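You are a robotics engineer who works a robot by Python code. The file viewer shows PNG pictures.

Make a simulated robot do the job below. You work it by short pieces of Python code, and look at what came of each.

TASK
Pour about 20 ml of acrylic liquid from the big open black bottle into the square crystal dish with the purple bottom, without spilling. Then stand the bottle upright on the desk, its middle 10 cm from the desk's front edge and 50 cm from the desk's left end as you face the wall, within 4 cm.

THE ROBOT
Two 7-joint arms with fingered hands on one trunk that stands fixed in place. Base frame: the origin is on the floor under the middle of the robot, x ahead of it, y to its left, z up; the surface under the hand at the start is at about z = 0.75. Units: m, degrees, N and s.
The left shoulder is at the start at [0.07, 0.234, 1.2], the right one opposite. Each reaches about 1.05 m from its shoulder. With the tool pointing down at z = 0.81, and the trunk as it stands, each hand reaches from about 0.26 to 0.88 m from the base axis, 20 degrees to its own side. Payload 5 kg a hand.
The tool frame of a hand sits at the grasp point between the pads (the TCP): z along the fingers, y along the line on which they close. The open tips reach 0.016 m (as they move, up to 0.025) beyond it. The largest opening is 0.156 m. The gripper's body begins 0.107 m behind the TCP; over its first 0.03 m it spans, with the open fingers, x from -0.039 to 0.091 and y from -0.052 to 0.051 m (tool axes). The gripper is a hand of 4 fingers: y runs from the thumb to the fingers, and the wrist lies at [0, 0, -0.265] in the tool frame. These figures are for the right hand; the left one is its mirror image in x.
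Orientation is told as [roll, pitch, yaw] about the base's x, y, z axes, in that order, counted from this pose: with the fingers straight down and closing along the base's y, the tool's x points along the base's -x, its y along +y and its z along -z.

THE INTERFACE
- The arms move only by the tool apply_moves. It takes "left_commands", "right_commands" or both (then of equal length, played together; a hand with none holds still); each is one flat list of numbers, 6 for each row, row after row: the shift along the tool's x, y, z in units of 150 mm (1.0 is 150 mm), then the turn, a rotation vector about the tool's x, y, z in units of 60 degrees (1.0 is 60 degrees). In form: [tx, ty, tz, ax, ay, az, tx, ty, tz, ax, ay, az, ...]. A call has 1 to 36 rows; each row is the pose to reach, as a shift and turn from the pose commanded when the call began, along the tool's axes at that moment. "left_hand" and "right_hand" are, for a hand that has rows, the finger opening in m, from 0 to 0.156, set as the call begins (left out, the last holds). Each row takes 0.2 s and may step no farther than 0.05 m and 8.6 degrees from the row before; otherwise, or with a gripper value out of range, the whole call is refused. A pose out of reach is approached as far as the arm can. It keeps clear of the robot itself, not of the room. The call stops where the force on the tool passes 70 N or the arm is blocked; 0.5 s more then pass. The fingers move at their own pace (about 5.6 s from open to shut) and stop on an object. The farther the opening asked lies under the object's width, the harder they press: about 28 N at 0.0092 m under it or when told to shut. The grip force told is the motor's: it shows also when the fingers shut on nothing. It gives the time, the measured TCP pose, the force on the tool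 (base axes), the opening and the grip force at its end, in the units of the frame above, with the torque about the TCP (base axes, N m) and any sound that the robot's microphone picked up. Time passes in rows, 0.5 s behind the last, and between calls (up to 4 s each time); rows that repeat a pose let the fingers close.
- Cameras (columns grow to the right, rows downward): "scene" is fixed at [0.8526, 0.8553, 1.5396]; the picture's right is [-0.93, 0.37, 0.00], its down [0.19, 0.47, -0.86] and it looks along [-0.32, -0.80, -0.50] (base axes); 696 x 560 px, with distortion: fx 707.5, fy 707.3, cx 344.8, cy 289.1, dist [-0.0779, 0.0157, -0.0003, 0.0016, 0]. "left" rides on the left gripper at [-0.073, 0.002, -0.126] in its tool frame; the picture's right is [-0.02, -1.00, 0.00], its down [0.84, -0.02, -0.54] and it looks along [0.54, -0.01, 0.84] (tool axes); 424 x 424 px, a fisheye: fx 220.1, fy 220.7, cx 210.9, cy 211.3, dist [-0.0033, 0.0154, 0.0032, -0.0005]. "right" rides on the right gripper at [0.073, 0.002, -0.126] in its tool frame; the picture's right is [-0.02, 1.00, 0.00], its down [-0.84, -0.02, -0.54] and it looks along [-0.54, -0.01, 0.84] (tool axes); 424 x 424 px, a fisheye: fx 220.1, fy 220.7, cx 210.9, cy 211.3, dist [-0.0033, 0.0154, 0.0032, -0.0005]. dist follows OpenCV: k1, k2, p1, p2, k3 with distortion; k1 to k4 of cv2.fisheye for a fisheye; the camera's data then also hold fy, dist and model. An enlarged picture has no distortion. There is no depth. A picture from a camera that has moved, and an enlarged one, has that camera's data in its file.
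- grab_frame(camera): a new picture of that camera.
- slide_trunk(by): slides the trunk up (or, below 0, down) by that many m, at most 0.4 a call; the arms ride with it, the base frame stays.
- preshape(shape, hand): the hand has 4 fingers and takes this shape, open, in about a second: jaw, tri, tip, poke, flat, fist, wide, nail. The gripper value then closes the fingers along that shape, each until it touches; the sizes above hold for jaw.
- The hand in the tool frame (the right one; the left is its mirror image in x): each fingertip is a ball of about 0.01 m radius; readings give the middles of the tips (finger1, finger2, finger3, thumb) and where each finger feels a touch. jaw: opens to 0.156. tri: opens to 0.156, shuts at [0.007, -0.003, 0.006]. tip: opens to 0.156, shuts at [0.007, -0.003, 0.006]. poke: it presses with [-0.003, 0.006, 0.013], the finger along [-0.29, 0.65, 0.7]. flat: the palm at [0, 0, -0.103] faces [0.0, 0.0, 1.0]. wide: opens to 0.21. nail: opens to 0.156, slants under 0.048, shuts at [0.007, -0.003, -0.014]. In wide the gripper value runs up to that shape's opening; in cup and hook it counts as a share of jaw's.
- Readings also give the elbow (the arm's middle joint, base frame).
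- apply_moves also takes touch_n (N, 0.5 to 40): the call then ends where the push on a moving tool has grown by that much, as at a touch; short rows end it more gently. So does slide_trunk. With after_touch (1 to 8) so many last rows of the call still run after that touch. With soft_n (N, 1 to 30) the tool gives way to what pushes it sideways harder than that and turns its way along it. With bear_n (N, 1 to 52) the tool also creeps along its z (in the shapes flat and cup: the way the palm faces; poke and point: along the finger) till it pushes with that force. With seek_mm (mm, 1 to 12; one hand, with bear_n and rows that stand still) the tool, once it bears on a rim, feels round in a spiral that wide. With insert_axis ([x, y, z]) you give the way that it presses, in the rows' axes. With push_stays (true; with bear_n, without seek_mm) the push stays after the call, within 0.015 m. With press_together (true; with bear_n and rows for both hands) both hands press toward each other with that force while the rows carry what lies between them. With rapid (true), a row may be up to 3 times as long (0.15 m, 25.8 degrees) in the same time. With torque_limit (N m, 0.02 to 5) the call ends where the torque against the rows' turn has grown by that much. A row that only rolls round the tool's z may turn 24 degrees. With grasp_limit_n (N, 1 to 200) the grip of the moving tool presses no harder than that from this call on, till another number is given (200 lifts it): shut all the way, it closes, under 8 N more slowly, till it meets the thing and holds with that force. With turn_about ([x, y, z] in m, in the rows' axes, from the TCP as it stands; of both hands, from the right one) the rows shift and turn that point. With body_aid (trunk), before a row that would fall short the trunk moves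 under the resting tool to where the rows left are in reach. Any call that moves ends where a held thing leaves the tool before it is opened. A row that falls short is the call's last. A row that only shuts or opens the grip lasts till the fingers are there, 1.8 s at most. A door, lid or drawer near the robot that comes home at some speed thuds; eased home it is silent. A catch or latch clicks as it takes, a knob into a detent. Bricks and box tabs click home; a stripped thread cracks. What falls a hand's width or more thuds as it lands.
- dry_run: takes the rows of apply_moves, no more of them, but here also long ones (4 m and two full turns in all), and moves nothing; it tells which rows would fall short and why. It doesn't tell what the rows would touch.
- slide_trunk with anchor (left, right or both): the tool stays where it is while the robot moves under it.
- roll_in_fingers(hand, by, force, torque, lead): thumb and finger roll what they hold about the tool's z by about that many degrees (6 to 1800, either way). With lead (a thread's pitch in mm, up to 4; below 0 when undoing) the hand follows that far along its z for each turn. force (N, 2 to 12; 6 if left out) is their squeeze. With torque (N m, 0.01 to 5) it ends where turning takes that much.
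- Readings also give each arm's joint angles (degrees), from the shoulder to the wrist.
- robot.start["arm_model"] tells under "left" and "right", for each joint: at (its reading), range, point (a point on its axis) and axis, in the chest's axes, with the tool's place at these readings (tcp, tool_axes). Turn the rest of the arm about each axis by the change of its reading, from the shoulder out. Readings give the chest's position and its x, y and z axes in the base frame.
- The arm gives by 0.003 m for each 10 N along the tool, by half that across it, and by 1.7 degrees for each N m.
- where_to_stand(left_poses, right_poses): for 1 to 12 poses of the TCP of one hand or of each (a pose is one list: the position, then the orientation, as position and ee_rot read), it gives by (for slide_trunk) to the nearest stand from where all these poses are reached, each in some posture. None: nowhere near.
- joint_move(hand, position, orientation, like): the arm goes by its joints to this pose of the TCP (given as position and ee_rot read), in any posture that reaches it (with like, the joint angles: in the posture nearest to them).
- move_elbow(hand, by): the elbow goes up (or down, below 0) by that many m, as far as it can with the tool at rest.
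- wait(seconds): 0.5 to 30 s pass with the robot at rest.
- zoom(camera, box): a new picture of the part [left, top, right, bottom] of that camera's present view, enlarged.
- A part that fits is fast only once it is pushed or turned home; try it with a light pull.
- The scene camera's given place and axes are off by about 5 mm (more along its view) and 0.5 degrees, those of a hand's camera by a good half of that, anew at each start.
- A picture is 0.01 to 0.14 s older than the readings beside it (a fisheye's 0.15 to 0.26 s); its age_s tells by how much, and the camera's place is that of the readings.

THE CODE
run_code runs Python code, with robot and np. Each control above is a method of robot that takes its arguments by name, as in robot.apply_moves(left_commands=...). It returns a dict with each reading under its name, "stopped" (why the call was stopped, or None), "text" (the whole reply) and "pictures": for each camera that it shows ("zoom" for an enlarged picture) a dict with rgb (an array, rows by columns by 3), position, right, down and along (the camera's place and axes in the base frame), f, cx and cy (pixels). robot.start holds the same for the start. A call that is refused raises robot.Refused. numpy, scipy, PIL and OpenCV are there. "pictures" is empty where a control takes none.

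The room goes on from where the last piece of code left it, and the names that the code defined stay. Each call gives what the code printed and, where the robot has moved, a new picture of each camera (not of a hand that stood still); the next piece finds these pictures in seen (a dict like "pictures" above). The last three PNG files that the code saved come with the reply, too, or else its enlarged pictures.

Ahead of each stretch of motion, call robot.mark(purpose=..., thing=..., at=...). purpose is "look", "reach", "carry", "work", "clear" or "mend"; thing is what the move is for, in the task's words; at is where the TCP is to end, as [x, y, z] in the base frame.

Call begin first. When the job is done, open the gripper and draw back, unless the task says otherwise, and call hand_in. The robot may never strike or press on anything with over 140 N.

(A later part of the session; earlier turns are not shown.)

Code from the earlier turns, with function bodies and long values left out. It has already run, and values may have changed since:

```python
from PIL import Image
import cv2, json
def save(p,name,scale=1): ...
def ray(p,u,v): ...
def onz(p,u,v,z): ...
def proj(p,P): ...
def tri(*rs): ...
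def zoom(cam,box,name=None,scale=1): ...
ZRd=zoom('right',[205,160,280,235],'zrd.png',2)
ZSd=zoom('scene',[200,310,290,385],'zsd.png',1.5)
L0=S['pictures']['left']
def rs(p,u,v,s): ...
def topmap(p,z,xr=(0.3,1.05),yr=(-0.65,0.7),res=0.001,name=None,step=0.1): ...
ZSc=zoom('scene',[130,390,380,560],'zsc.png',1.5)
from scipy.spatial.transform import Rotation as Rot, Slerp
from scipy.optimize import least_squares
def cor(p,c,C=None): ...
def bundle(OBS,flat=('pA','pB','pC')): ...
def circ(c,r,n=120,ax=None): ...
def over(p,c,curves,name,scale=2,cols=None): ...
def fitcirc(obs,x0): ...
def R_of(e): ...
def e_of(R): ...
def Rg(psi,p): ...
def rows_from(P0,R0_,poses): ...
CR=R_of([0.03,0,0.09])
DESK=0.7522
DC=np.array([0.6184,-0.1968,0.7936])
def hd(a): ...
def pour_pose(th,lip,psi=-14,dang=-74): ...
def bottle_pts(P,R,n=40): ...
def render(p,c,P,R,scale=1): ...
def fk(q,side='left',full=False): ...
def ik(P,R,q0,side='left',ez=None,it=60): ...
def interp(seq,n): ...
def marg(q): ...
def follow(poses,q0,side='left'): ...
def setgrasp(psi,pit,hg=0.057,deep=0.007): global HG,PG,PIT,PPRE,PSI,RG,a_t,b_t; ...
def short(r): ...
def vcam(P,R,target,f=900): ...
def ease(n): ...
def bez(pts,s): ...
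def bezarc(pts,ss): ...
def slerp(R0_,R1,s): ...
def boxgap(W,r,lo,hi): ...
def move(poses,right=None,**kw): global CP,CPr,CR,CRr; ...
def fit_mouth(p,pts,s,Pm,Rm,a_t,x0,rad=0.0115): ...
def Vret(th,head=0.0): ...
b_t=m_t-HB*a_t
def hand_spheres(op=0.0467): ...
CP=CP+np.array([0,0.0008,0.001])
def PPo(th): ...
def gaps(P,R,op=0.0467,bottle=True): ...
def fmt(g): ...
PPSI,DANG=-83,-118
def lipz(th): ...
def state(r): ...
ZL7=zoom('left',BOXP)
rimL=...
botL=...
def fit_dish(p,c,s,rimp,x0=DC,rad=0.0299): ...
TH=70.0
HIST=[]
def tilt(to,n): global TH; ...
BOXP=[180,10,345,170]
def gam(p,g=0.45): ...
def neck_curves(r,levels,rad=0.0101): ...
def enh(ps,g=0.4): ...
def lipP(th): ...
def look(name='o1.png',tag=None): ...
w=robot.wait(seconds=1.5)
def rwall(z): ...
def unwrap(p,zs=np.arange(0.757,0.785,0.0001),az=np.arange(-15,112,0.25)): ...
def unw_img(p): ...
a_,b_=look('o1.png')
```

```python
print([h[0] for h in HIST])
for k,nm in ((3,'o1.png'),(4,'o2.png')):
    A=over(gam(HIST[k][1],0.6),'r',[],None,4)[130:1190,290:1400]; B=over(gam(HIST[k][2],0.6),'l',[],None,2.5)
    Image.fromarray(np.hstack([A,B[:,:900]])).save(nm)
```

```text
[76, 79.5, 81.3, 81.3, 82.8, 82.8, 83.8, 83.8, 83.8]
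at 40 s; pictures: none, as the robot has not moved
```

View /workdir/runs/start0/o1.png

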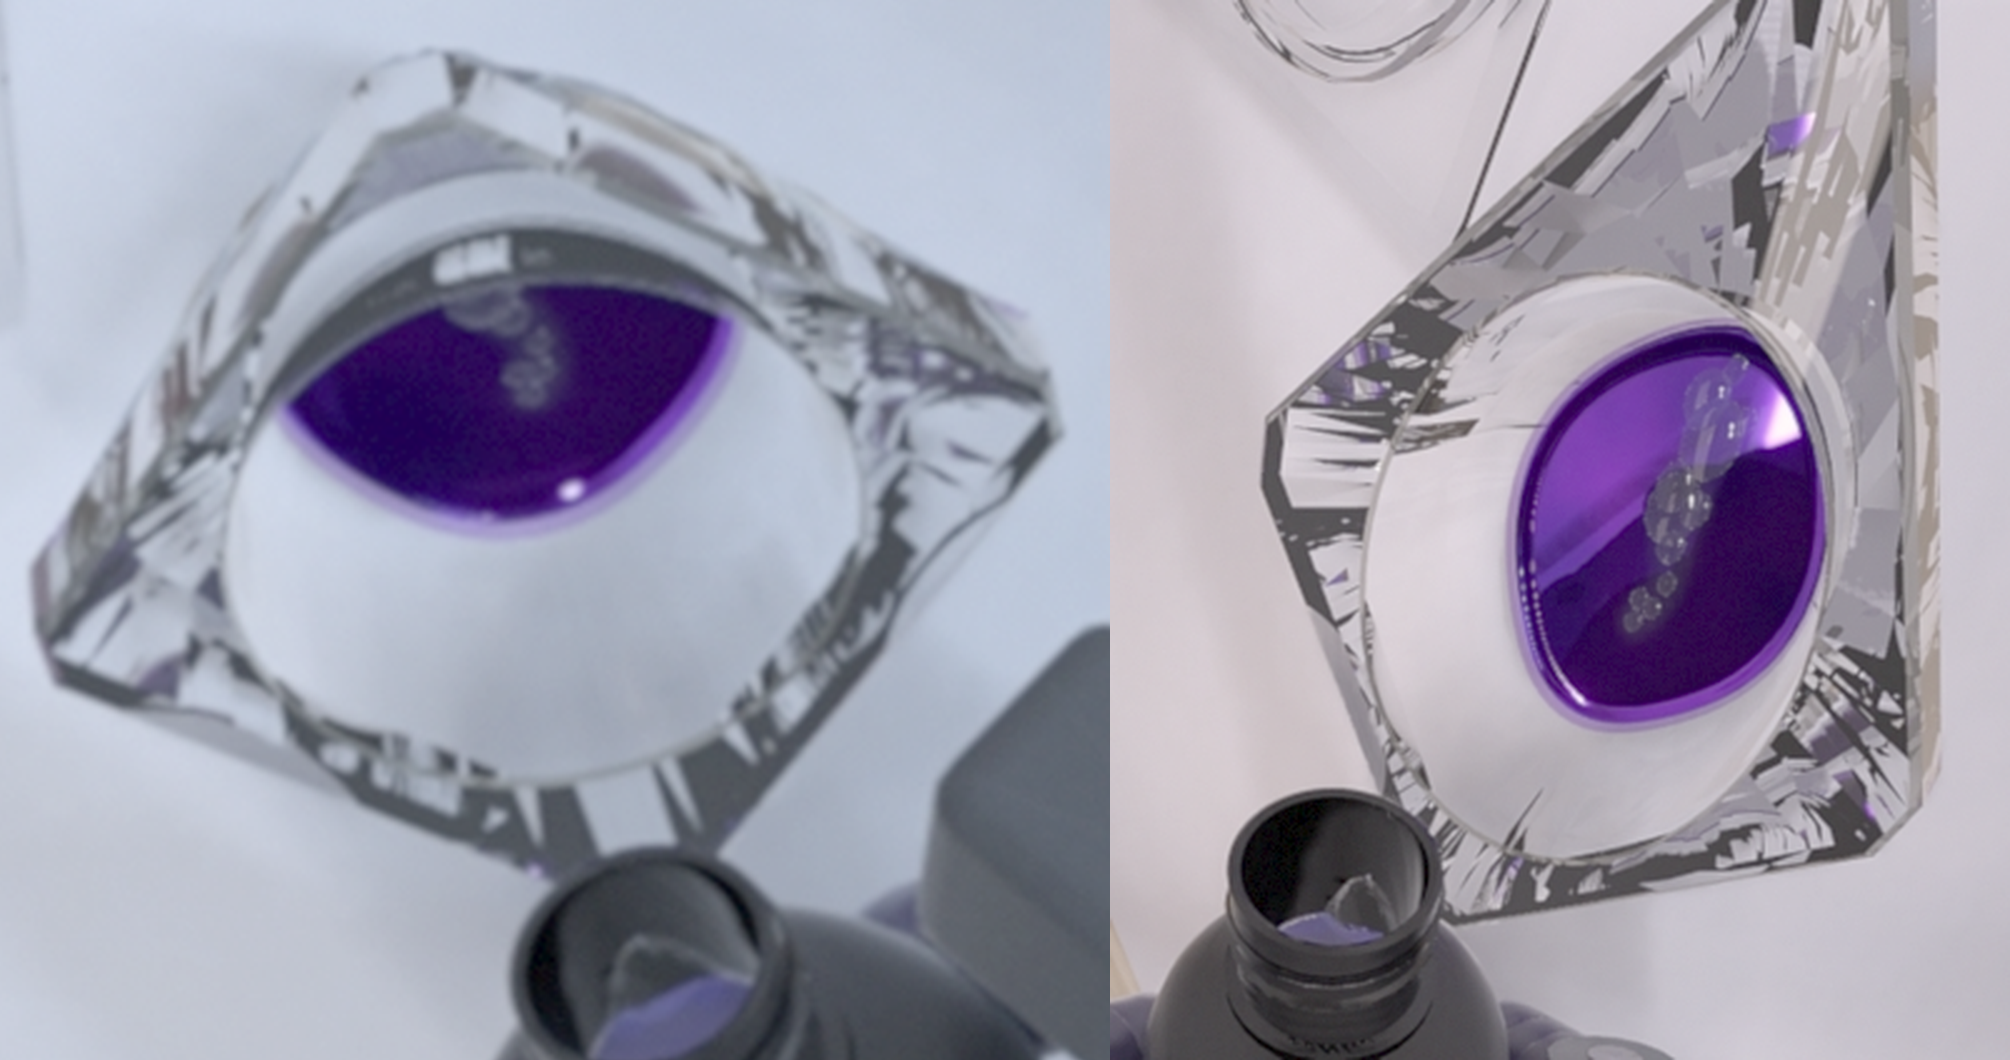

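View /workdir/runs/start0/o2.png

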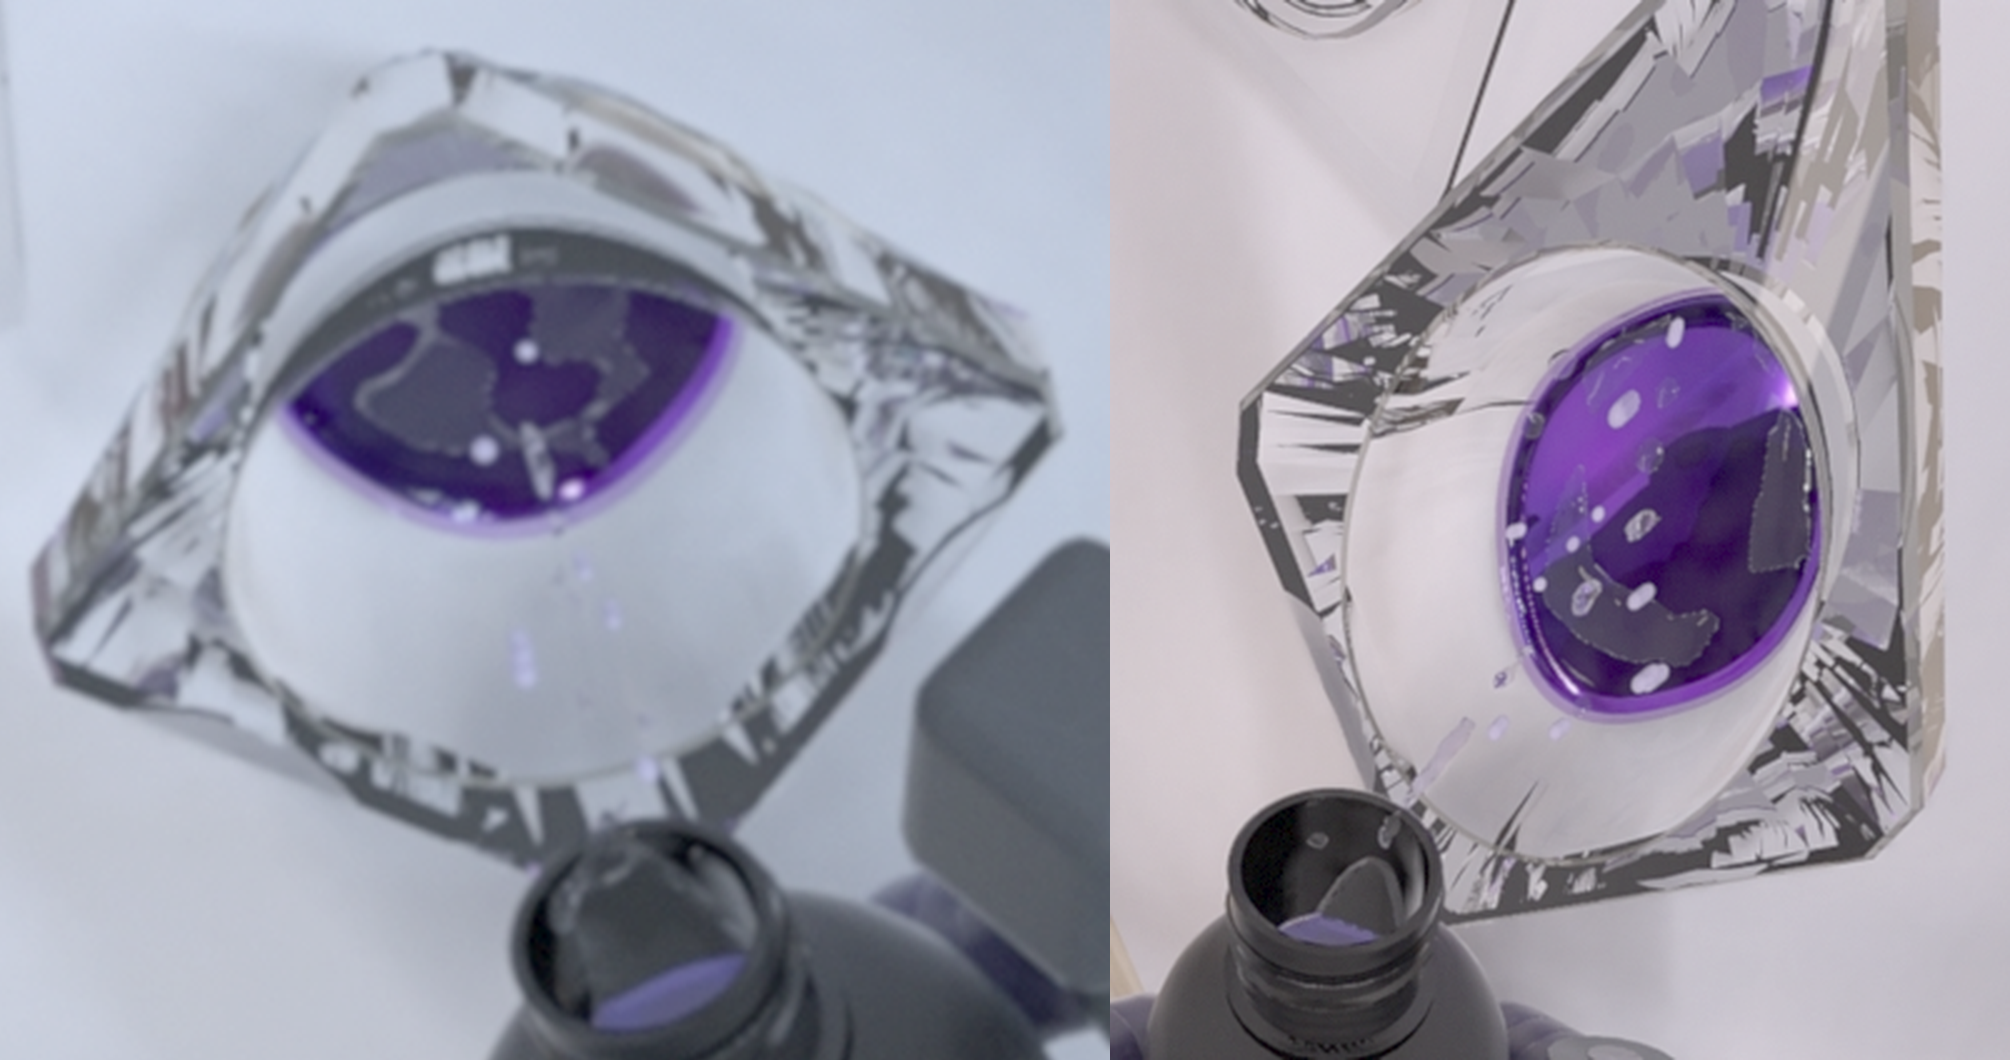

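```python
def sh(pts,du,dv): return [(u+du,v+dv) for u,v in pts]
VIEWS={
's':(ZSd,'s',1.5,dict(rim=[(395,400),(450,323),(600,288),(700,308),(760,390),(700,465),(570,500),(450,480)],pur=[(495,487),(540,471),(600,463),(640,464),(675,472)])),
'r0':(ZRd,'r',2,dict(rim=[(246,455),(290,355),(400,305),(500,325),(568,430),(530,530),(420,577),(310,563)],pur=[(272,385),(290,437),(330,464),(380,471),(440,457),(485,420),(502,370),(499,330)])),
'r3':(HIST[3][1],'r',4,dict(rim=sh([(226,560),(240,470),(285,402),(380,322),(520,283),(640,283),(735,312),(820,400),(862,520),(820,625),(740,705),(640,765),(520,783),(400,757),(290,690),(240,625)],290,130),pur=sh([(283,428),(330,478),(400,520),(490,538),(560,528),(630,485),(700,410),(738,335)],290,130),
   lev=sh([(172,320),(200,362),(250,400),(320,428),(400,445),(470,441),(540,418),(600,360),(645,295),(676,230)],380,250))),
'l3':(HIST[3][2],'l',2.5,dict(rim=sh([(1365,570),(1378,470),(1520,295),(1610,275),(1690,288),(1760,335),(1815,420),(1828,530),(1812,645),(1760,748),(1680,830),(1590,860),(1500,845),(1420,780),(1375,680)],-1110,0),pur=sh([(1508,570),(1522,460),(1570,378),(1640,332),(1700,321),(1790,668),(1720,720),(1630,734),(1570,718),(1522,660)],-1110,0))),
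'l7':(ZL7,'l',2.4,dict(rim=rimL,pur=botL)),
'l8':(HIST[-1][2],'l',2,dict(rim=sh([(1040,440),(1050,370),(1170,215),(1245,196),(1320,213),(1380,270),(1420,350),(1427,430),(1415,510),(1375,595),(1300,668),(1220,688),(1150,675),(1085,615),(1048,520)],-848,0),lev=sh([(1143,440),(1152,365),(1185,300),(1230,255),(1290,226),(1150,490),(1170,548),(1215,584),(1270,592),(1330,577),(1385,535)],-848,0))),
}
def fit_all(VIEWS,loops):
    vn=list(VIEWS); RY={v:{k:np.array([rs(cor(p,c),u,w,s)[1] for u,w in pts]) for k,pts in d.items()} for v,(p,c,s,d) in VIEWS.items()}
    O={v:cor(p,c)['position'] for v,(p,c,s,d) in VIEWS.items()}
    nl=len(loops)
    def res(x):
        yaw=x[0]; LP={k:x[1+3*i:4+3*i] for i,k in enumerate(loops)}; T=x[1+3*nl:].reshape(-1,3); o=[(LP['rim'][0]-DC[2])/1e-5]
        for v,t in zip(vn,T):
            for k,D in RY[v].items():
                z,r0,e=LP[k]; oo=O[v]+t; Q=oo+D*((z-oo[2])/D[:,2])[:,None]-DC
                o+=list((np.hypot(Q[:,0],Q[:,1])-r0*(1-e*np.cos(4*(np.arctan2(Q[:,1],Q[:,0])-yaw))))/0.0002)
            o+=list(t/0.004)
        return np.array(o)
    x0=np.r_[np.radians(12),np.ravel([[0.7936,0.03,0.01] if k=='rim' else [0.766,0.024,0.03] for k in loops]),np.zeros(3*len(vn))]
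    o=least_squares(res,x0,loss='soft_l1',x_scale=0.001); x=o.x
    LP={k:x[1+3*i:4+3*i] for i,k in enumerate(loops)}; T=dict(zip(vn,x[1+3*nl:].reshape(-1,3)))
    print('yaw',np.degrees(x[0]),'rms',o.fun.std()); print(LP); print(T); return LP,T,x[0]
LP,T,YAW=fit_all(VIEWS,['rim','pur','lev'])
for (u,v),(u2,v2) in [((530,397),(1636,623)),((548,360),(1667,583)),((513,375),(1638,598)),((541,335),(1672,552))]:
    o1,d1=rs(cor(HIST[3][1],'r'),u+290,v+130,4); o2,d2=rs(cor(HIST[3][2],'l'),u2-1110,v2,2.5)
    print(tri((o1+T['r3'],d1),(o2+T['l3'],d2)))
```

```text
yaw 1.973753908930052 rms 2.1400719480996258
{'rim': array([0.7936, 0.0298, 0.0045]), 'pur': array([0.763 , 0.0235, 0.0206]), 'lev': array([0.7671, 0.0247, 0.0221])}
{'s': array([-0.0015, -0.0067, -0.0046]), 'r0': array([-0.0016, -0.0003,  0.0031]), 'r3': array([-0.0006, -0.0001,  0.0018]), 'l3': array([-0.0008, -0.0041,  0.0014]), 'l7': array([-0.0015, -0.0041,  0.0038]), 'l8': array([-0.0011, -0.0037,  0.0013])}
(array([ 0.6217, -0.1888,  0.7609]), [0.0003695378081262958, 0.00036953780812639905])
(array([ 0.6147, -0.1943,  0.7669]), [0.00014015866674125783, 0.00014015866674115904])
(array([ 0.6212, -0.1919,  0.7606]), [9.970162251893098e-05, 9.970162251922181e-05])
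(array([ 0.6129, -0.1979,  0.7684]), [0.0004843370956801963, 0.0004843370956804374])
at 40 s; pictures: none, as the robot has not moved
```

```python
def fit_all(VIEWS,loops,yaw=np.radians(12)):
    vn=list(VIEWS); RY={v:{k:np.array([rs(cor(p,c),u,w,s)[1] for u,w in pts]) for k,pts in d.items()} for v,(p,c,s,d) in VIEWS.items()}
    O={v:cor(p,c)['position'] for v,(p,c,s,d) in VIEWS.items()}
    nl=len(loops)
    def res(x,pr=False):
        x=x/1000; LP={k:x[3*i:3+3*i] for i,k in enumerate(loops)}; T=x[3*nl:].reshape(-1,3); o=[(LP['rim'][0]-DC[2])/1e-4]
        for v,t in zip(vn,T):
            for k,D in RY[v].items():
                z,r0,e=LP[k]; oo=O[v]+t; Q=oo+D*((z-oo[2])/D[:,2])[:,None]-DC
                rr=(np.hypot(Q[:,0],Q[:,1])-r0*(1-e*np.cos(4*(np.arctan2(Q[:,1],Q[:,0])-yaw))))
                if pr: print(v,k,np.round(rr*1000,1))
                o+=list(rr/0.0002)
            o+=list(t/0.003)
        return np.array(o)
    x0=np.r_[np.ravel([[0.7936,0.03,0.01] if k=='rim' else [0.766,0.024,0.03] for k in loops]),np.zeros(3*len(vn))]*1000
    o=least_squares(res,x0,loss='soft_l1'); x=o.x/1000
    LP={k:x[3*i:3+3*i] for i,k in enumerate(loops)}; T=dict(zip(vn,x[3*nl:].reshape(-1,3)))
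    print('rms',o.fun.std()); print(LP); print(T); return LP,T
LP,T=fit_all(VIEWS,['rim','pur','lev'])
for (u,v),(u2,v2) in [((530,397),(1636,623)),((513,375),(1638,598)),((530,352),(1667,583)),((480,310),(1672,520))]:
    o1,d1=rs(cor(HIST[3][1],'r'),u+290,v+130,4); o2,d2=rs(cor(HIST[3][2],'l'),u2-1110,v2,2.5)
    print(tri((o1+T['r3'],d1),(o2+T['l3'],d2)))
# floor's flat part (inner edge of the fillet) in the left camera: concentric fit
fl=[(415,575),(428,500),(480,447),(560,427),(615,438),(648,490),(652,570),(620,650),(565,697),(505,708),(452,695),(422,640)]
for z in np.arange(0.757,0.764,0.001):
    Q=np.array([(lambda o,d:(o+T['l7'])+d*(z-(o+T['l7'])[2])/d[2])(*rs(cor(ZL7,'l'),u,v,2.4)) for u,v in fl])-DC
    ph=np.arctan2(Q[:,1],Q[:,0]); A=np.stack([np.ones(len(ph)),np.cos(ph),np.sin(ph),np.cos(4*(ph-np.radians(12)))],1)
    print(round(z,3),np.linalg.lstsq(A,np.hypot(Q[:,0],Q[:,1]),rcond=None)[0])
```

```text
rms 2.29614590664704
{'rim': array([0.7936, 0.0298, 0.002 ]), 'pur': array([0.763 , 0.0234, 0.0155]), 'lev': array([0.7669, 0.0247, 0.0243])}
{'s': array([-0.001 , -0.0045, -0.0031]), 'r0': array([-0.0013, -0.0002,  0.0026]), 'r3': array([-0.0003,  0.    ,  0.0015]), 'l3': array([-0.0008, -0.004 ,  0.0014]), 'l7': array([-0.0015, -0.0041,  0.0042]), 'l8': array([-0.0011, -0.0037,  0.0013])}
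(array([ 0.6218, -0.1888,  0.7608]), [0.00046248604142673, 0.00046248604142645517])
(array([ 0.6213, -0.1919,  0.7605]), [0.0001926008014669253, 0.0001926008014668241])
(array([ 0.6169, -0.1934,  0.762 ]), [0.0006621305055229012, 0.0006621305055228338])
(array([ 0.6166, -0.2005,  0.7614]), [0.000663133152384519, 0.0006631331523845127])
0.757 [ 0.021   0.001   0.0003 -0.0005]
0.758 [ 0.0209  0.0007  0.0002 -0.0005]
0.759 [ 0.0208  0.0005  0.0001 -0.0005]
0.76 [ 0.0207  0.0002 -0.     -0.0005]
0.761 [ 0.0206 -0.0001 -0.0001 -0.0005]
0.762 [ 0.0205 -0.0004 -0.0002 -0.0004]
0.763 [ 0.0203 -0.0006 -0.0003 -0.0004]
0.764 [ 0.0202 -0.0009 -0.0004 -0.0004]
at 40 s; pictures: none, as the robot has not moved
```

```python
def Vd(z):
    zz=np.linspace(0.7605,z,200); rr=np.interp(zz,[0.7605,0.761,0.762,0.763,0.767,0.7936],[0.0207,0.0221,0.023,0.0234,0.0246,0.0298]); return np.pi*np.mean(rr**2)*(z-0.7605)*1e6
print([(z,round(Vd(z),1)) for z in (0.767,0.769,0.770,0.771,0.772,0.773)])
r=tilt(85.0,6)
w=robot.wait(seconds=3); print(w['clock']); a_,b_=look('o1.png')
Image.fromarray(np.hstack([unw_img(p) for p in (HIST[1][1],HIST[-2][1],a_)])).save('o2.png')
```

```text
[(0.767, np.float64(11.2)), (0.769, np.float64(15.1)), (0.77, np.float64(17.1)), (0.771, np.float64(19.1)), (0.772, np.float64(21.1)), (0.773, np.float64(23.2))]
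t 41.2 None tilt 85.09 lip [0.0035 0.0098 0.0282] F [0.3, 0.1, -1.0] 0.0461 None
44.3
at 45 s; pictures: scene, o1.png, o2.png
```

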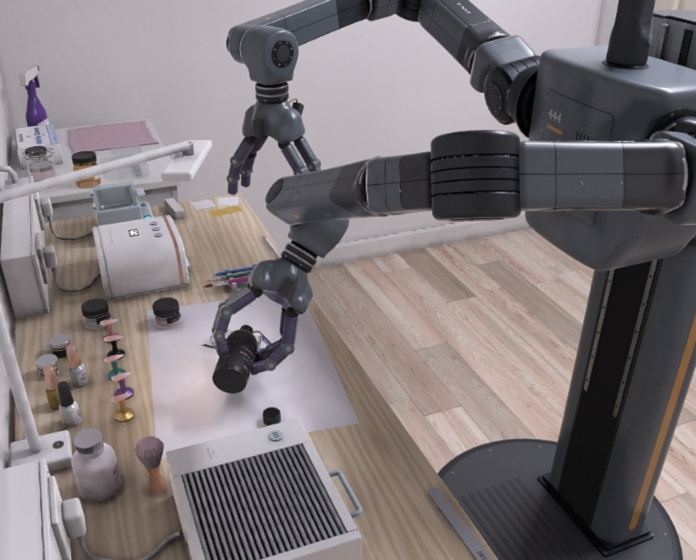

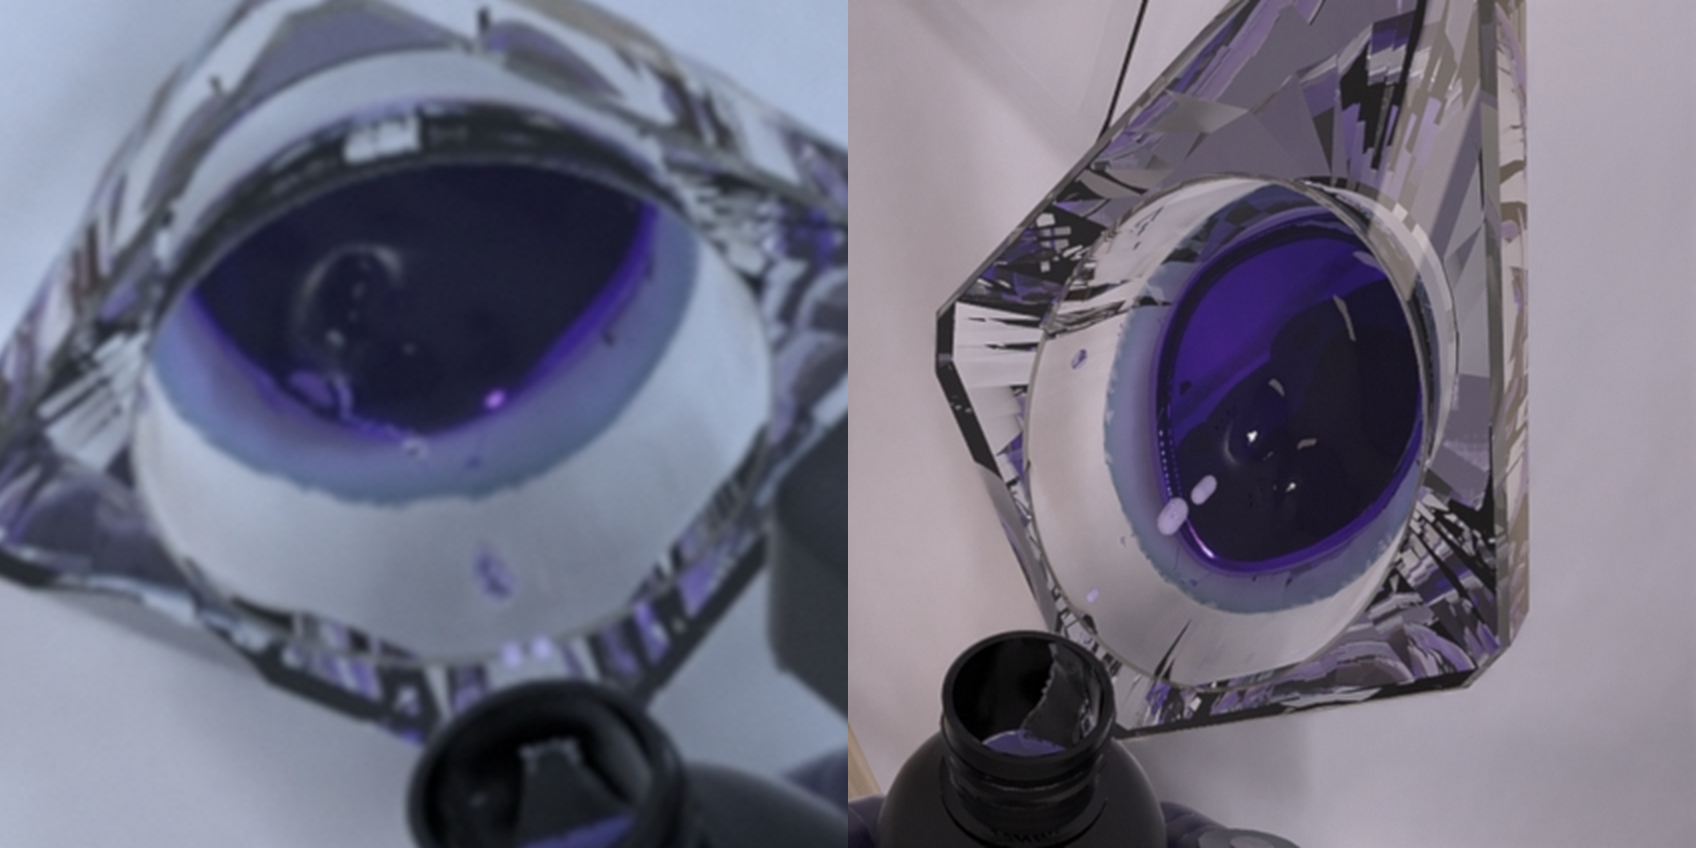

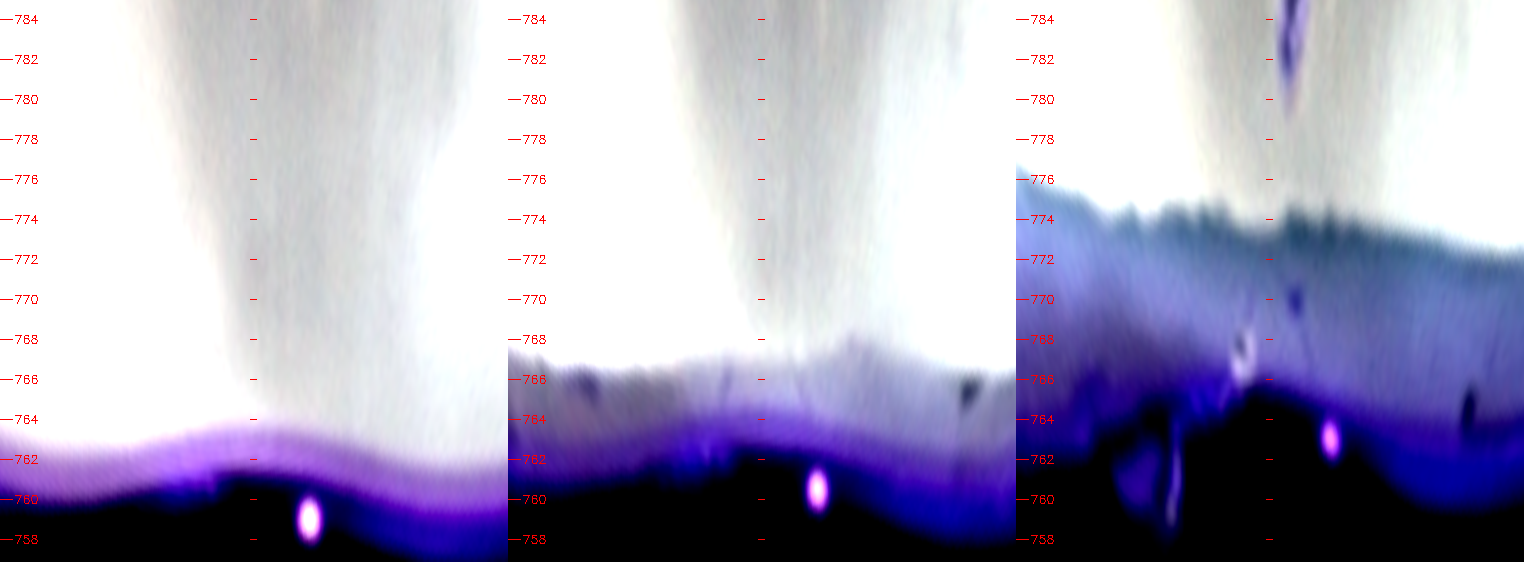

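```python
robot.mark(purpose='work',thing='pour acrylic liquid into the square crystal dish: tilt back',at=[float(v) for v in PPo(72)[0]])
r=tilt(72,8)
a_,b_=look('o1.png')
Image.fromarray(np.hstack([unw_img(p) for p in (HIST[1][1],HIST[-2][1],a_)])).save('o2.png')
```

```text
t 46.9 None tilt 72.10 lip [0.0035 0.006  0.0479] F [-0.5, 0.9, -1.5] 0.0461 None
at 47 s; pictures: scene, left, o1.png, o2.png
```

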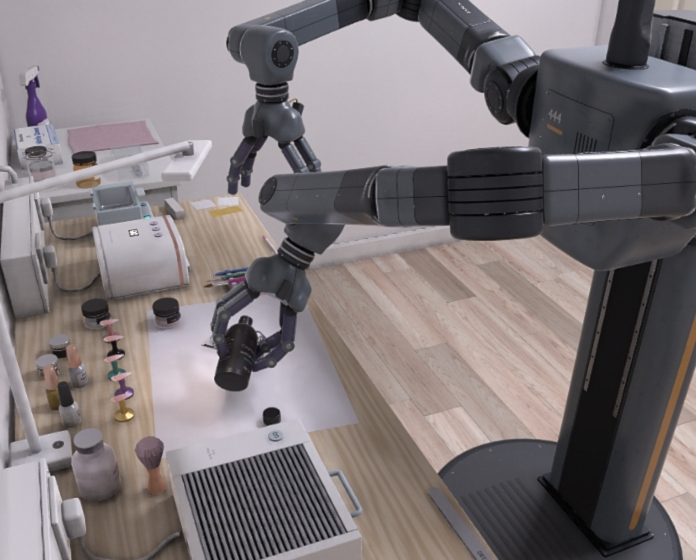

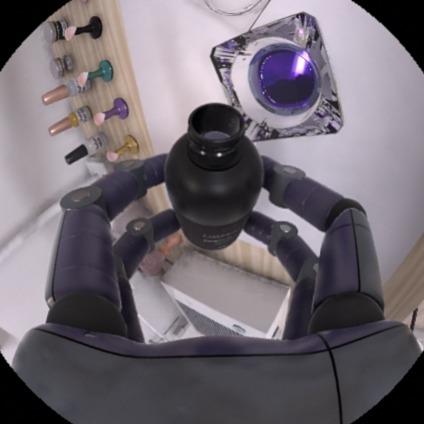

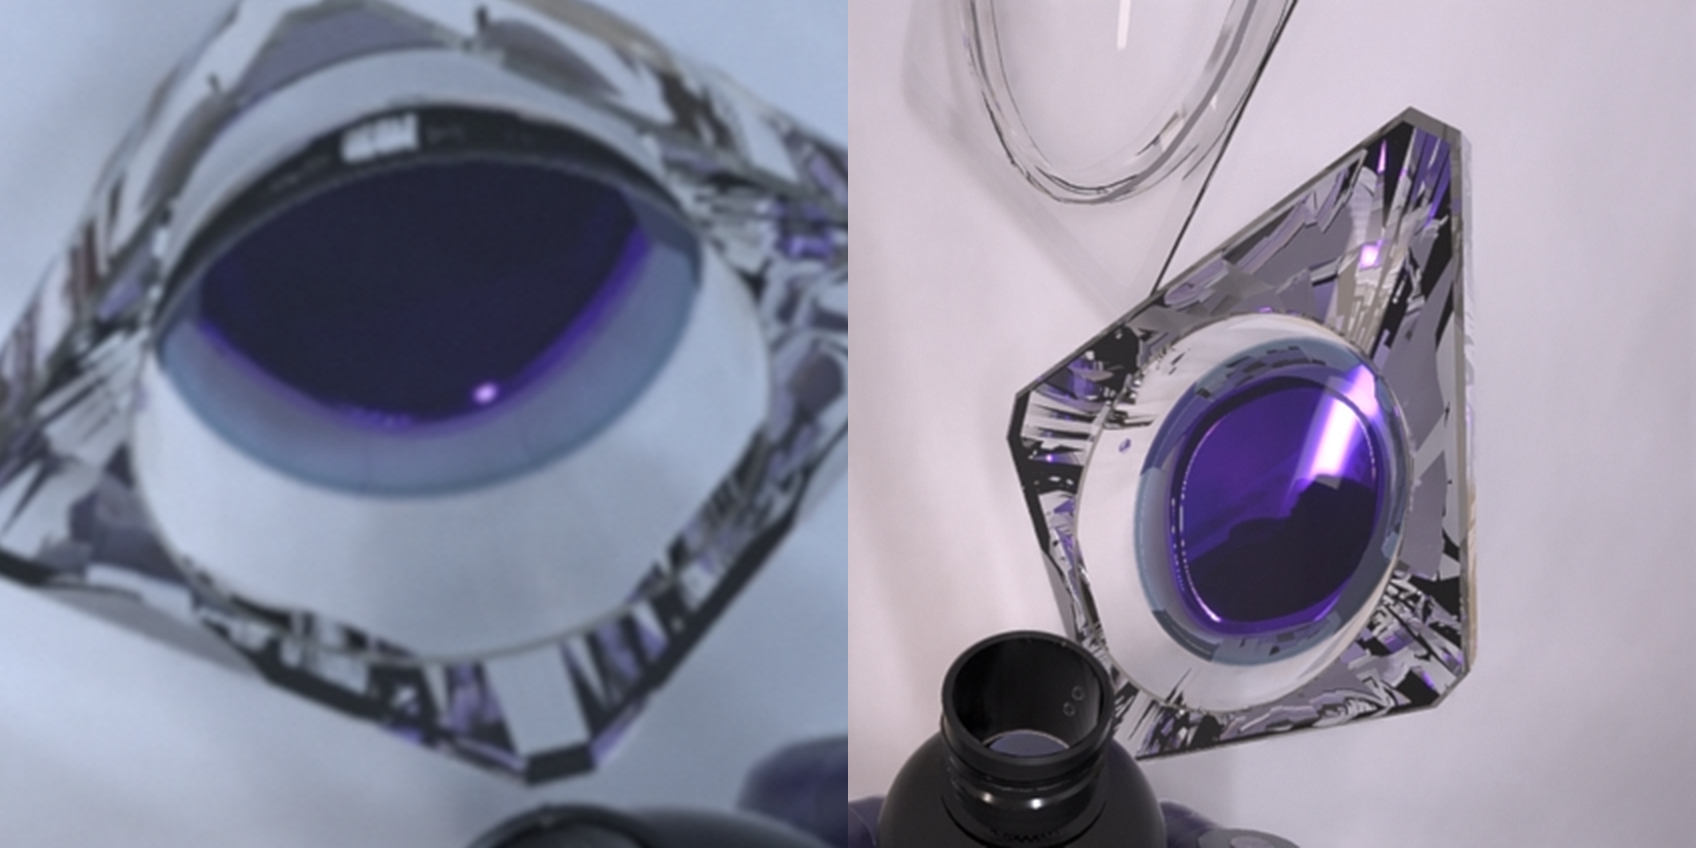

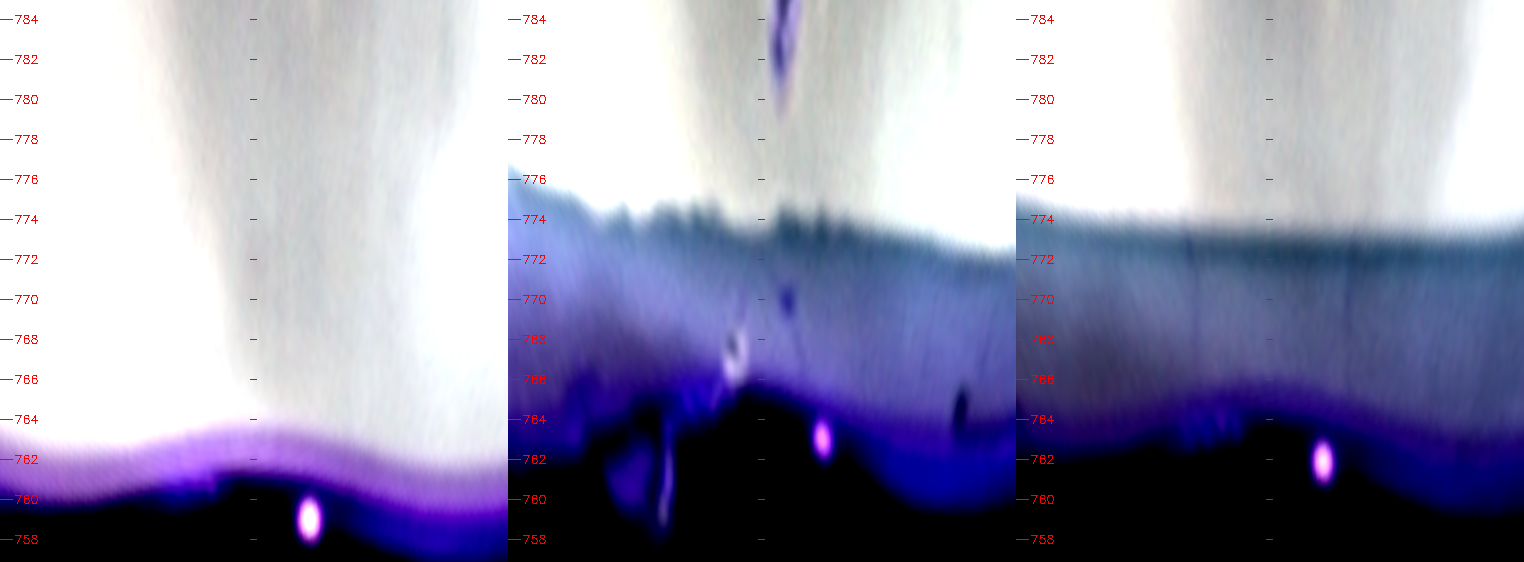

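```python
V2={k:v for k,v in VIEWS.items()}
V2['r9']=(a_,'r',4,dict(rim=sh([(131,440),(148,352),(200,270),(300,195),(450,158),(560,163),(650,193),(730,282),(769,395),(725,510),(640,600),(540,648),(420,660),(300,632),(195,565),(145,500)],380,250),lev2=sh([(158,355),(200,418),(260,466),(330,490),(410,497),(500,483),(580,443),(650,375),(690,310),(701,260)],380,250)))
V2['l9']=(b_,'l',2,dict(rim=sh([(1077,530),(1088,460),(1130,390),(1200,333),(1275,314),(1340,328),(1390,380),(1412,470),(1402,560),(1365,632),(1300,692),(1225,713),(1160,700),(1105,650),(1083,590)],-848,0),lev2=sh([(1133,525),(1143,455),(1185,385),(1250,346),(1310,337),(1360,353),(1400,410),(1408,490),(1392,565),(1350,625),(1290,660),(1240,666),(1180,645),(1145,595)],-848,0)))
LP2,T2=fit_all(V2,['rim','pur','lev','lev2'])
z2,r2,_=LP2['lev2']; print('edge',z2,r2,'ml at edge',Vd(0.767)+np.pi*(z2-0.767)*(0.0246**2+0.0246*r2+r2**2)/3*1e6)
GOAL=np.array([0.531,0.091,DESK])
for pp in (-40,-50,-60,-70):
    RP=pour_pose(0,[0,0,0],pp,DANG)[1]; PP=GOAL-RP@b_t
    n=26; ss=ease(n); PA=PP+[0,0,0.006]
    Ps=bezarc([CP,CP+[0.01,0.03,0.06],PA+[0.005,-0.02,0.10],PA],ss)
    back=[(P,pour_pose(TH*max(0,1-s/0.8)**1.6,[0,0,0],PPSI+(pp-PPSI)*s,DANG)[1]) for P,s in zip(Ps,ss)]
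    G=[gaps(P,R) for P,R in back]; mn={k:min(g[k] for g in G) for k in G[0]}
    out=[(PP,RP),(PP-0.04*RP[:,2],RP),(PP-0.08*RP[:,2]+[0,0,0.01],RP),(PP-0.11*RP[:,2]+[0,0,0.04],RP)]
    print(pp,fmt(mn),'step',max(np.degrees(Rot.from_matrix(a[1].T@b[1]).magnitude()) for a,b in zip(back[:-1],back[1:])))
    print('  ',short(robot.dry_run(left_commands=rows_from(CP,CR,back+out))))
    o=follow(back+out,r['left_joint angles']); print('  ',[int(marg(x[0]).min()) for x in o[1::2]],[int(x[0][5]) for x in o[1::2]],np.round(o[26][0]))
```

```text
rms 2.200298976350186
{'rim': array([0.7936, 0.0298, 0.0035]), 'pur': array([0.763 , 0.0234, 0.0154]), 'lev': array([0.767 , 0.0247, 0.0242]), 'lev2': array([0.7731, 0.0268, 0.0063])}
{'s': array([-0.001 , -0.005 , -0.0034]), 'r0': array([-0.001 , -0.0001,  0.0021]), 'r3': array([-0.0001,  0.0003,  0.0011]), 'l3': array([-0.0007, -0.004 ,  0.0012]), 'l7': array([-0.0014, -0.0041,  0.004 ]), 'l8': array([-0.001 , -0.0037,  0.0011]), 'r9': array([0.0005, 0.0013, 0.0002]), 'l9': array([-0.0003, -0.0047,  0.0015])}
edge 0.7731264637292159 0.02678202786553434 ml at edge 23.955647855287538
-40 desk 0.006 coll 0.028 dish 0.010 cap 0.040 handle 0.030 step 6.225519883296791
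   every row is in reach
   [31, 37, 43, 42, 36, 31, 27, 23, 20, 18, 16, 16, 17, 12, 1] [73, 68, 62, 54, 47, 40, 33, 28, 26, 26, 27, 30, 34, 35, 44] [ -17.   50.  -10.  126. -129.   37. -102.]
-50 desk 0.006 coll 0.026 dish 0.010 cap 0.040 handle 0.022 step 6.064629368072207
   every row is in reach
   [31, 37, 44, 44, 38, 34, 30, 27, 25, 23, 22, 22, 23, 19, 6] [73, 68, 62, 55, 48, 40, 34, 28, 24, 19, 16, 16, 16, 11, 10] [  27.   76.  -59.  120. -104.   16. -106.]
-60 desk 0.006 coll 0.024 dish 0.010 cap 0.040 handle 0.017 step 5.9446278651884255
   every row is in reach
   [31, 37, 45, 45, 40, 36, 33, 31, 29, 27, 27, 28, 28, 24, 16] [73, 68, 62, 56, 49, 42, 38, 36, 35, 36, 37, 35, 34, 34, 47] [  -3.   63.  -25.  115.  -88.   33. -140.]
-70 desk 0.006 coll 0.020 dish 0.010 cap 0.040 handle 0.014 step 5.866187895746418
   every row is in reach
   [31, 37, 45, 46, 42, 39, 37, 30, 25, 23, 21, 20, 19, 17, 21] [73, 68, 63, 56, 50, 45, 44, 44, 46, 50, 53, 52, 52, 59, 71] [  -5.   48.  -15.  110.  -89.   54. -153.]
at 47 s; pictures: scene
```

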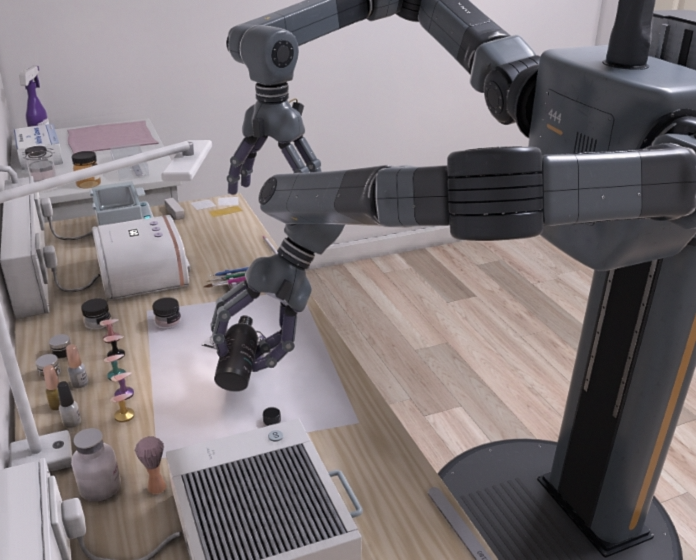

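```python
print('handle',tri(rs(cor(ZSc,'s'),872,403,1.5),rs(cor(L0,'l'),585,178,2.5)),tri(rs(cor(ZSc,'s'),960,566,1.5),rs(cor(L0,'l'),457,177,2.5)))
def follow_min(poses,q0):
    q=np.array(q0,float); out=[]
    for P,R in poses:
        q,e,el=ik(P,R,q)
        for _ in range(40):
            if marg(q).min()>2: break
            p,r_,pts,axs=fk(q,'left',True); J=np.vstack([np.cross(axs,p-pts).T,0.3*axs.T]); n_=np.linalg.svd(J)[2][-1]
            s=max([-2,2],key=lambda s:marg(q+s*n_).min()); q,e,el=ik(P,R,q+s*n_)
        out.append((q.copy(),e,el))
    return out
def backpath(pp,n=26):
    RP=pour_pose(0,[0,0,0],pp,DANG)[1]; PP=GOAL-RP@b_t; ss=ease(n); PA=PP+[0,0,0.006]
    Ps=bezarc([CP,CP+[0.005,0.03,0.06],PA+[0.0,-0.025,0.10],PA],ss)
    return [(P,pour_pose(TH*max(0,1-s/0.8)**1.6,[0,0,0],PPSI+(pp-PPSI)*s,DANG)[1]) for P,s in zip(Ps,ss)],PP,RP
for pp in (-40,-50,-60,-70,-80):
    back,PP,RP=backpath(pp)
    out=[(PP,RP),(PP-0.03*RP[:,2]+[0,0,0.005],RP),(PP-0.06*RP[:,2]+[0,0,0.02],RP),(PP-0.09*RP[:,2]+[0,0,0.05],RP)]
    o=follow_min(back+out,r['left_joint angles']); Q=np.array([x[0] for x in o])
    print(pp,'max step',np.abs(np.diff(Q[:26],axis=0)).max(0).round(),'sum',np.abs(np.diff(Q,axis=0)).sum().round(),'min|q6|',np.abs(Q[:,5]).min().round(),'end',Q[26].round(),o[26][2],Q[-1].round(),'minmarg',min(marg(q).min() for q in Q).round())
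    print('   open:',fmt({k:min(gaps(P,R,0.08,False)[k] for P,R in out) for k in ('desk','coll','handle')}),short(robot.dry_run(left_commands=rows_from(CP,CR,back+out))))
```

```text
handle (array([0.5891, 0.1743, 0.8092]), [9.886464045083173e-05, 9.886464045088045e-05]) (array([0.5884, 0.252 , 0.8095]), [0.0004074265358748618, 0.0004074265358750442])
-40 max step [2. 5. 2. 3. 6. 4. 6.] sum 452.0 min|q6| 18.0 end [  66.   76.  -96.  129. -152.   23.  -44.] [0.1742 0.5671 1.1507] [  73.   99.  -96.  142. -118.   20.  -76.] minmarg 2.0
   open: desk 0.031 coll 0.028 handle 0.019 every row is in reach
-50 max step [2. 5. 1. 3. 4. 4. 5.] sum 449.0 min|q6| 9.0 end [  73.   77. -106.  121. -109.    9.  -93.] [0.1731 0.5685 1.1587] [  81.  100. -109.  134.  -76.   18. -129.] minmarg 10.0
   open: desk 0.031 coll 0.022 handle 0.009 every row is in reach
-60 max step [3. 5. 1. 3. 6. 4. 6.] sum 404.0 min|q6| 12.0 end [  58.   77.  -97.  117.  -56.   12. -158.] [0.1609 0.569  1.1385] [  61.   97.  -91.  129.  -49.   23. -160.] minmarg 10.0
   open: desk 0.031 coll 0.016 handle 0.003 every row is in reach
-70 max step [4. 5. 3. 3. 6. 4. 6.] sum 569.0 min|q6| 24.0 end [  48.   75.  -84.  112.  -50.   24. -170.] [0.1631 0.5644 1.1197] [  84.   92. -111.  122.  -44.   35. -170.] minmarg 2.0
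   open: desk 0.031 coll 0.011 handle 0.002 every row is in reach
-80 max step [8. 5. 8. 2. 7. 4. 7.] sum 503.0 min|q6| 36.0 end [  25.   67.  -53.  105.  -60.   43. -170.] [0.1555 0.5466 1.0615] [   5.   79.  -25.  112.  -52.   52. -170.] minmarg 2.0
   open: desk 0.031 coll 0.007 handle 0.004 every row is in reach
at 47 s; pictures: scene
```

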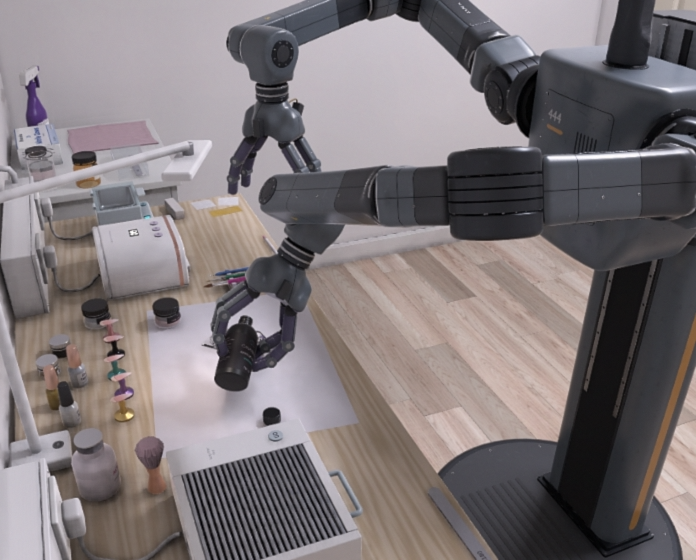

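```python
pp=-43; n=26
RP=pour_pose(0,[0,0,0],pp,DANG)[1]; PP=GOAL-RP@b_t; PP[2]=0.8145; PA=PP+[0,0,0.003]; ss=ease(n)
Ps=bezarc([CP,CP+[0.005,0.03,0.06],PA+[0.0,-0.025,0.10],PA],ss)
back=[(P,pour_pose(TH*max(0,1-s/0.8)**1.6,[0,0,0],PPSI+(pp-PPSI)*s,DANG)[1]) for P,s in zip(Ps,ss)]
G=[gaps(P,R) for P,R in back]; mn={k:min(g[k] for g in G) for k in G[0]}; print(fmt(mn))
out=[(PP,RP),(PP-0.03*RP[:,2]+[0,0,0.005],RP),(PP-0.06*RP[:,2]+[0,0,0.015],RP),(PP-0.09*RP[:,2]+[0,0,0.03],RP)]
dr=short(robot.dry_run(left_commands=rows_from(CP,CR,back+out))); print(dr)
if 'every row' in dr and min(mn['coll'],mn['dish'],mn['cap'],mn['handle'])>0.008:
    robot.mark(purpose='carry',thing='big open black bottle, to its place on the desk',at=[float(v) for v in PP])
    r=move(back); print(r['stopped'],r['left_position'],r['left_ee_rot'],r['left_force'],'cmd',CP)
    if r['stopped'] is None and np.linalg.norm(np.array(r['left_position'])-PA)<0.004:
        r=move([(PA-[0,0,0.0011*k],RP) for k in range(1,6)],touch_n=2.0)
    print(r['text'])
```

```text
desk 0.002 coll 0.029 dish 0.010 cap 0.039 handle 0.027
every row is in reach
None [0.53, 0.0918, 0.818] [0.0, -55.0, -43.0] [-0.1, -0.2, -1.6] cmd [0.5297 0.0924 0.8175]
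clock: 54.5
left_position: [0.5293, 0.0912, 0.8151]
left_ee_rot: [0.2, -54.9, -43.0]
left_force: [0.0, -0.1, -0.5]
left_ft_torque: [0.02, 0.0, 0.01]
left_opening: 0.046
left_grasp_force: 17.9
left_shape: jaw
left_fingertips: [[-0.0223, 0.0315, 0.0066], [0.0218, 0.0322, 0.0058], [0.0219, -0.0321, 0.0062], [-0.0222, -0.0321, 0.0054]]
left_touch: [[-0.0208, 0.0261, 0.0039], [0.0207, 0.026, 0.0072], [0.021, -0.0253, 0.0075], [-0.0218, -0.0258, 0.0052]]
left_joint angles: [65.2, 76.5, -95.0, 127.0, -143.9, 19.1, -53.8]
left_elbow: [0.172, 0.5671, 1.1473]
right_position: [0.5046, -0.3691, 1.0098]
right_ee_rot: [0.2, -0.2, 40.2]
right_force: [0.4, 0.1, 0.3]
right_ft_torque: [0.01, -0.01, -0.02]
right_opening: 0.1558
right_grasp_force: 0.1
right_shape: jaw
right_fingertips: [[0.0215, 0.0867, 0.0063], [-0.0225, 0.087, 0.0061], [-0.0221, -0.087, 0.0062], [0.0219, -0.0877, 0.0056]]
right_joint angles: [-9.7, 113.8, 7.4, 109.1, -68.4, 79.6, 70.5]
right_elbow: [0.1255, -0.5558, 1.3381]
left joints allow a turn about the tool's z of: [150.0, -320.0]
trunk travel left (down, up): [-0.586, 0.354]
chest position: [0.0005, -0.0004, 1.1994]
chest axes: [[1.0, 0.0, -0.0001], [0.0, 1.0, 0.0], [0.0001, 0.0, 1.0]]
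stopped in row 5 (left hand): the force on the tool changed by as much as was asked; the commanded pose now lies on the row's line, as far along as the tool got
at 54 s; pictures: scene, left
```

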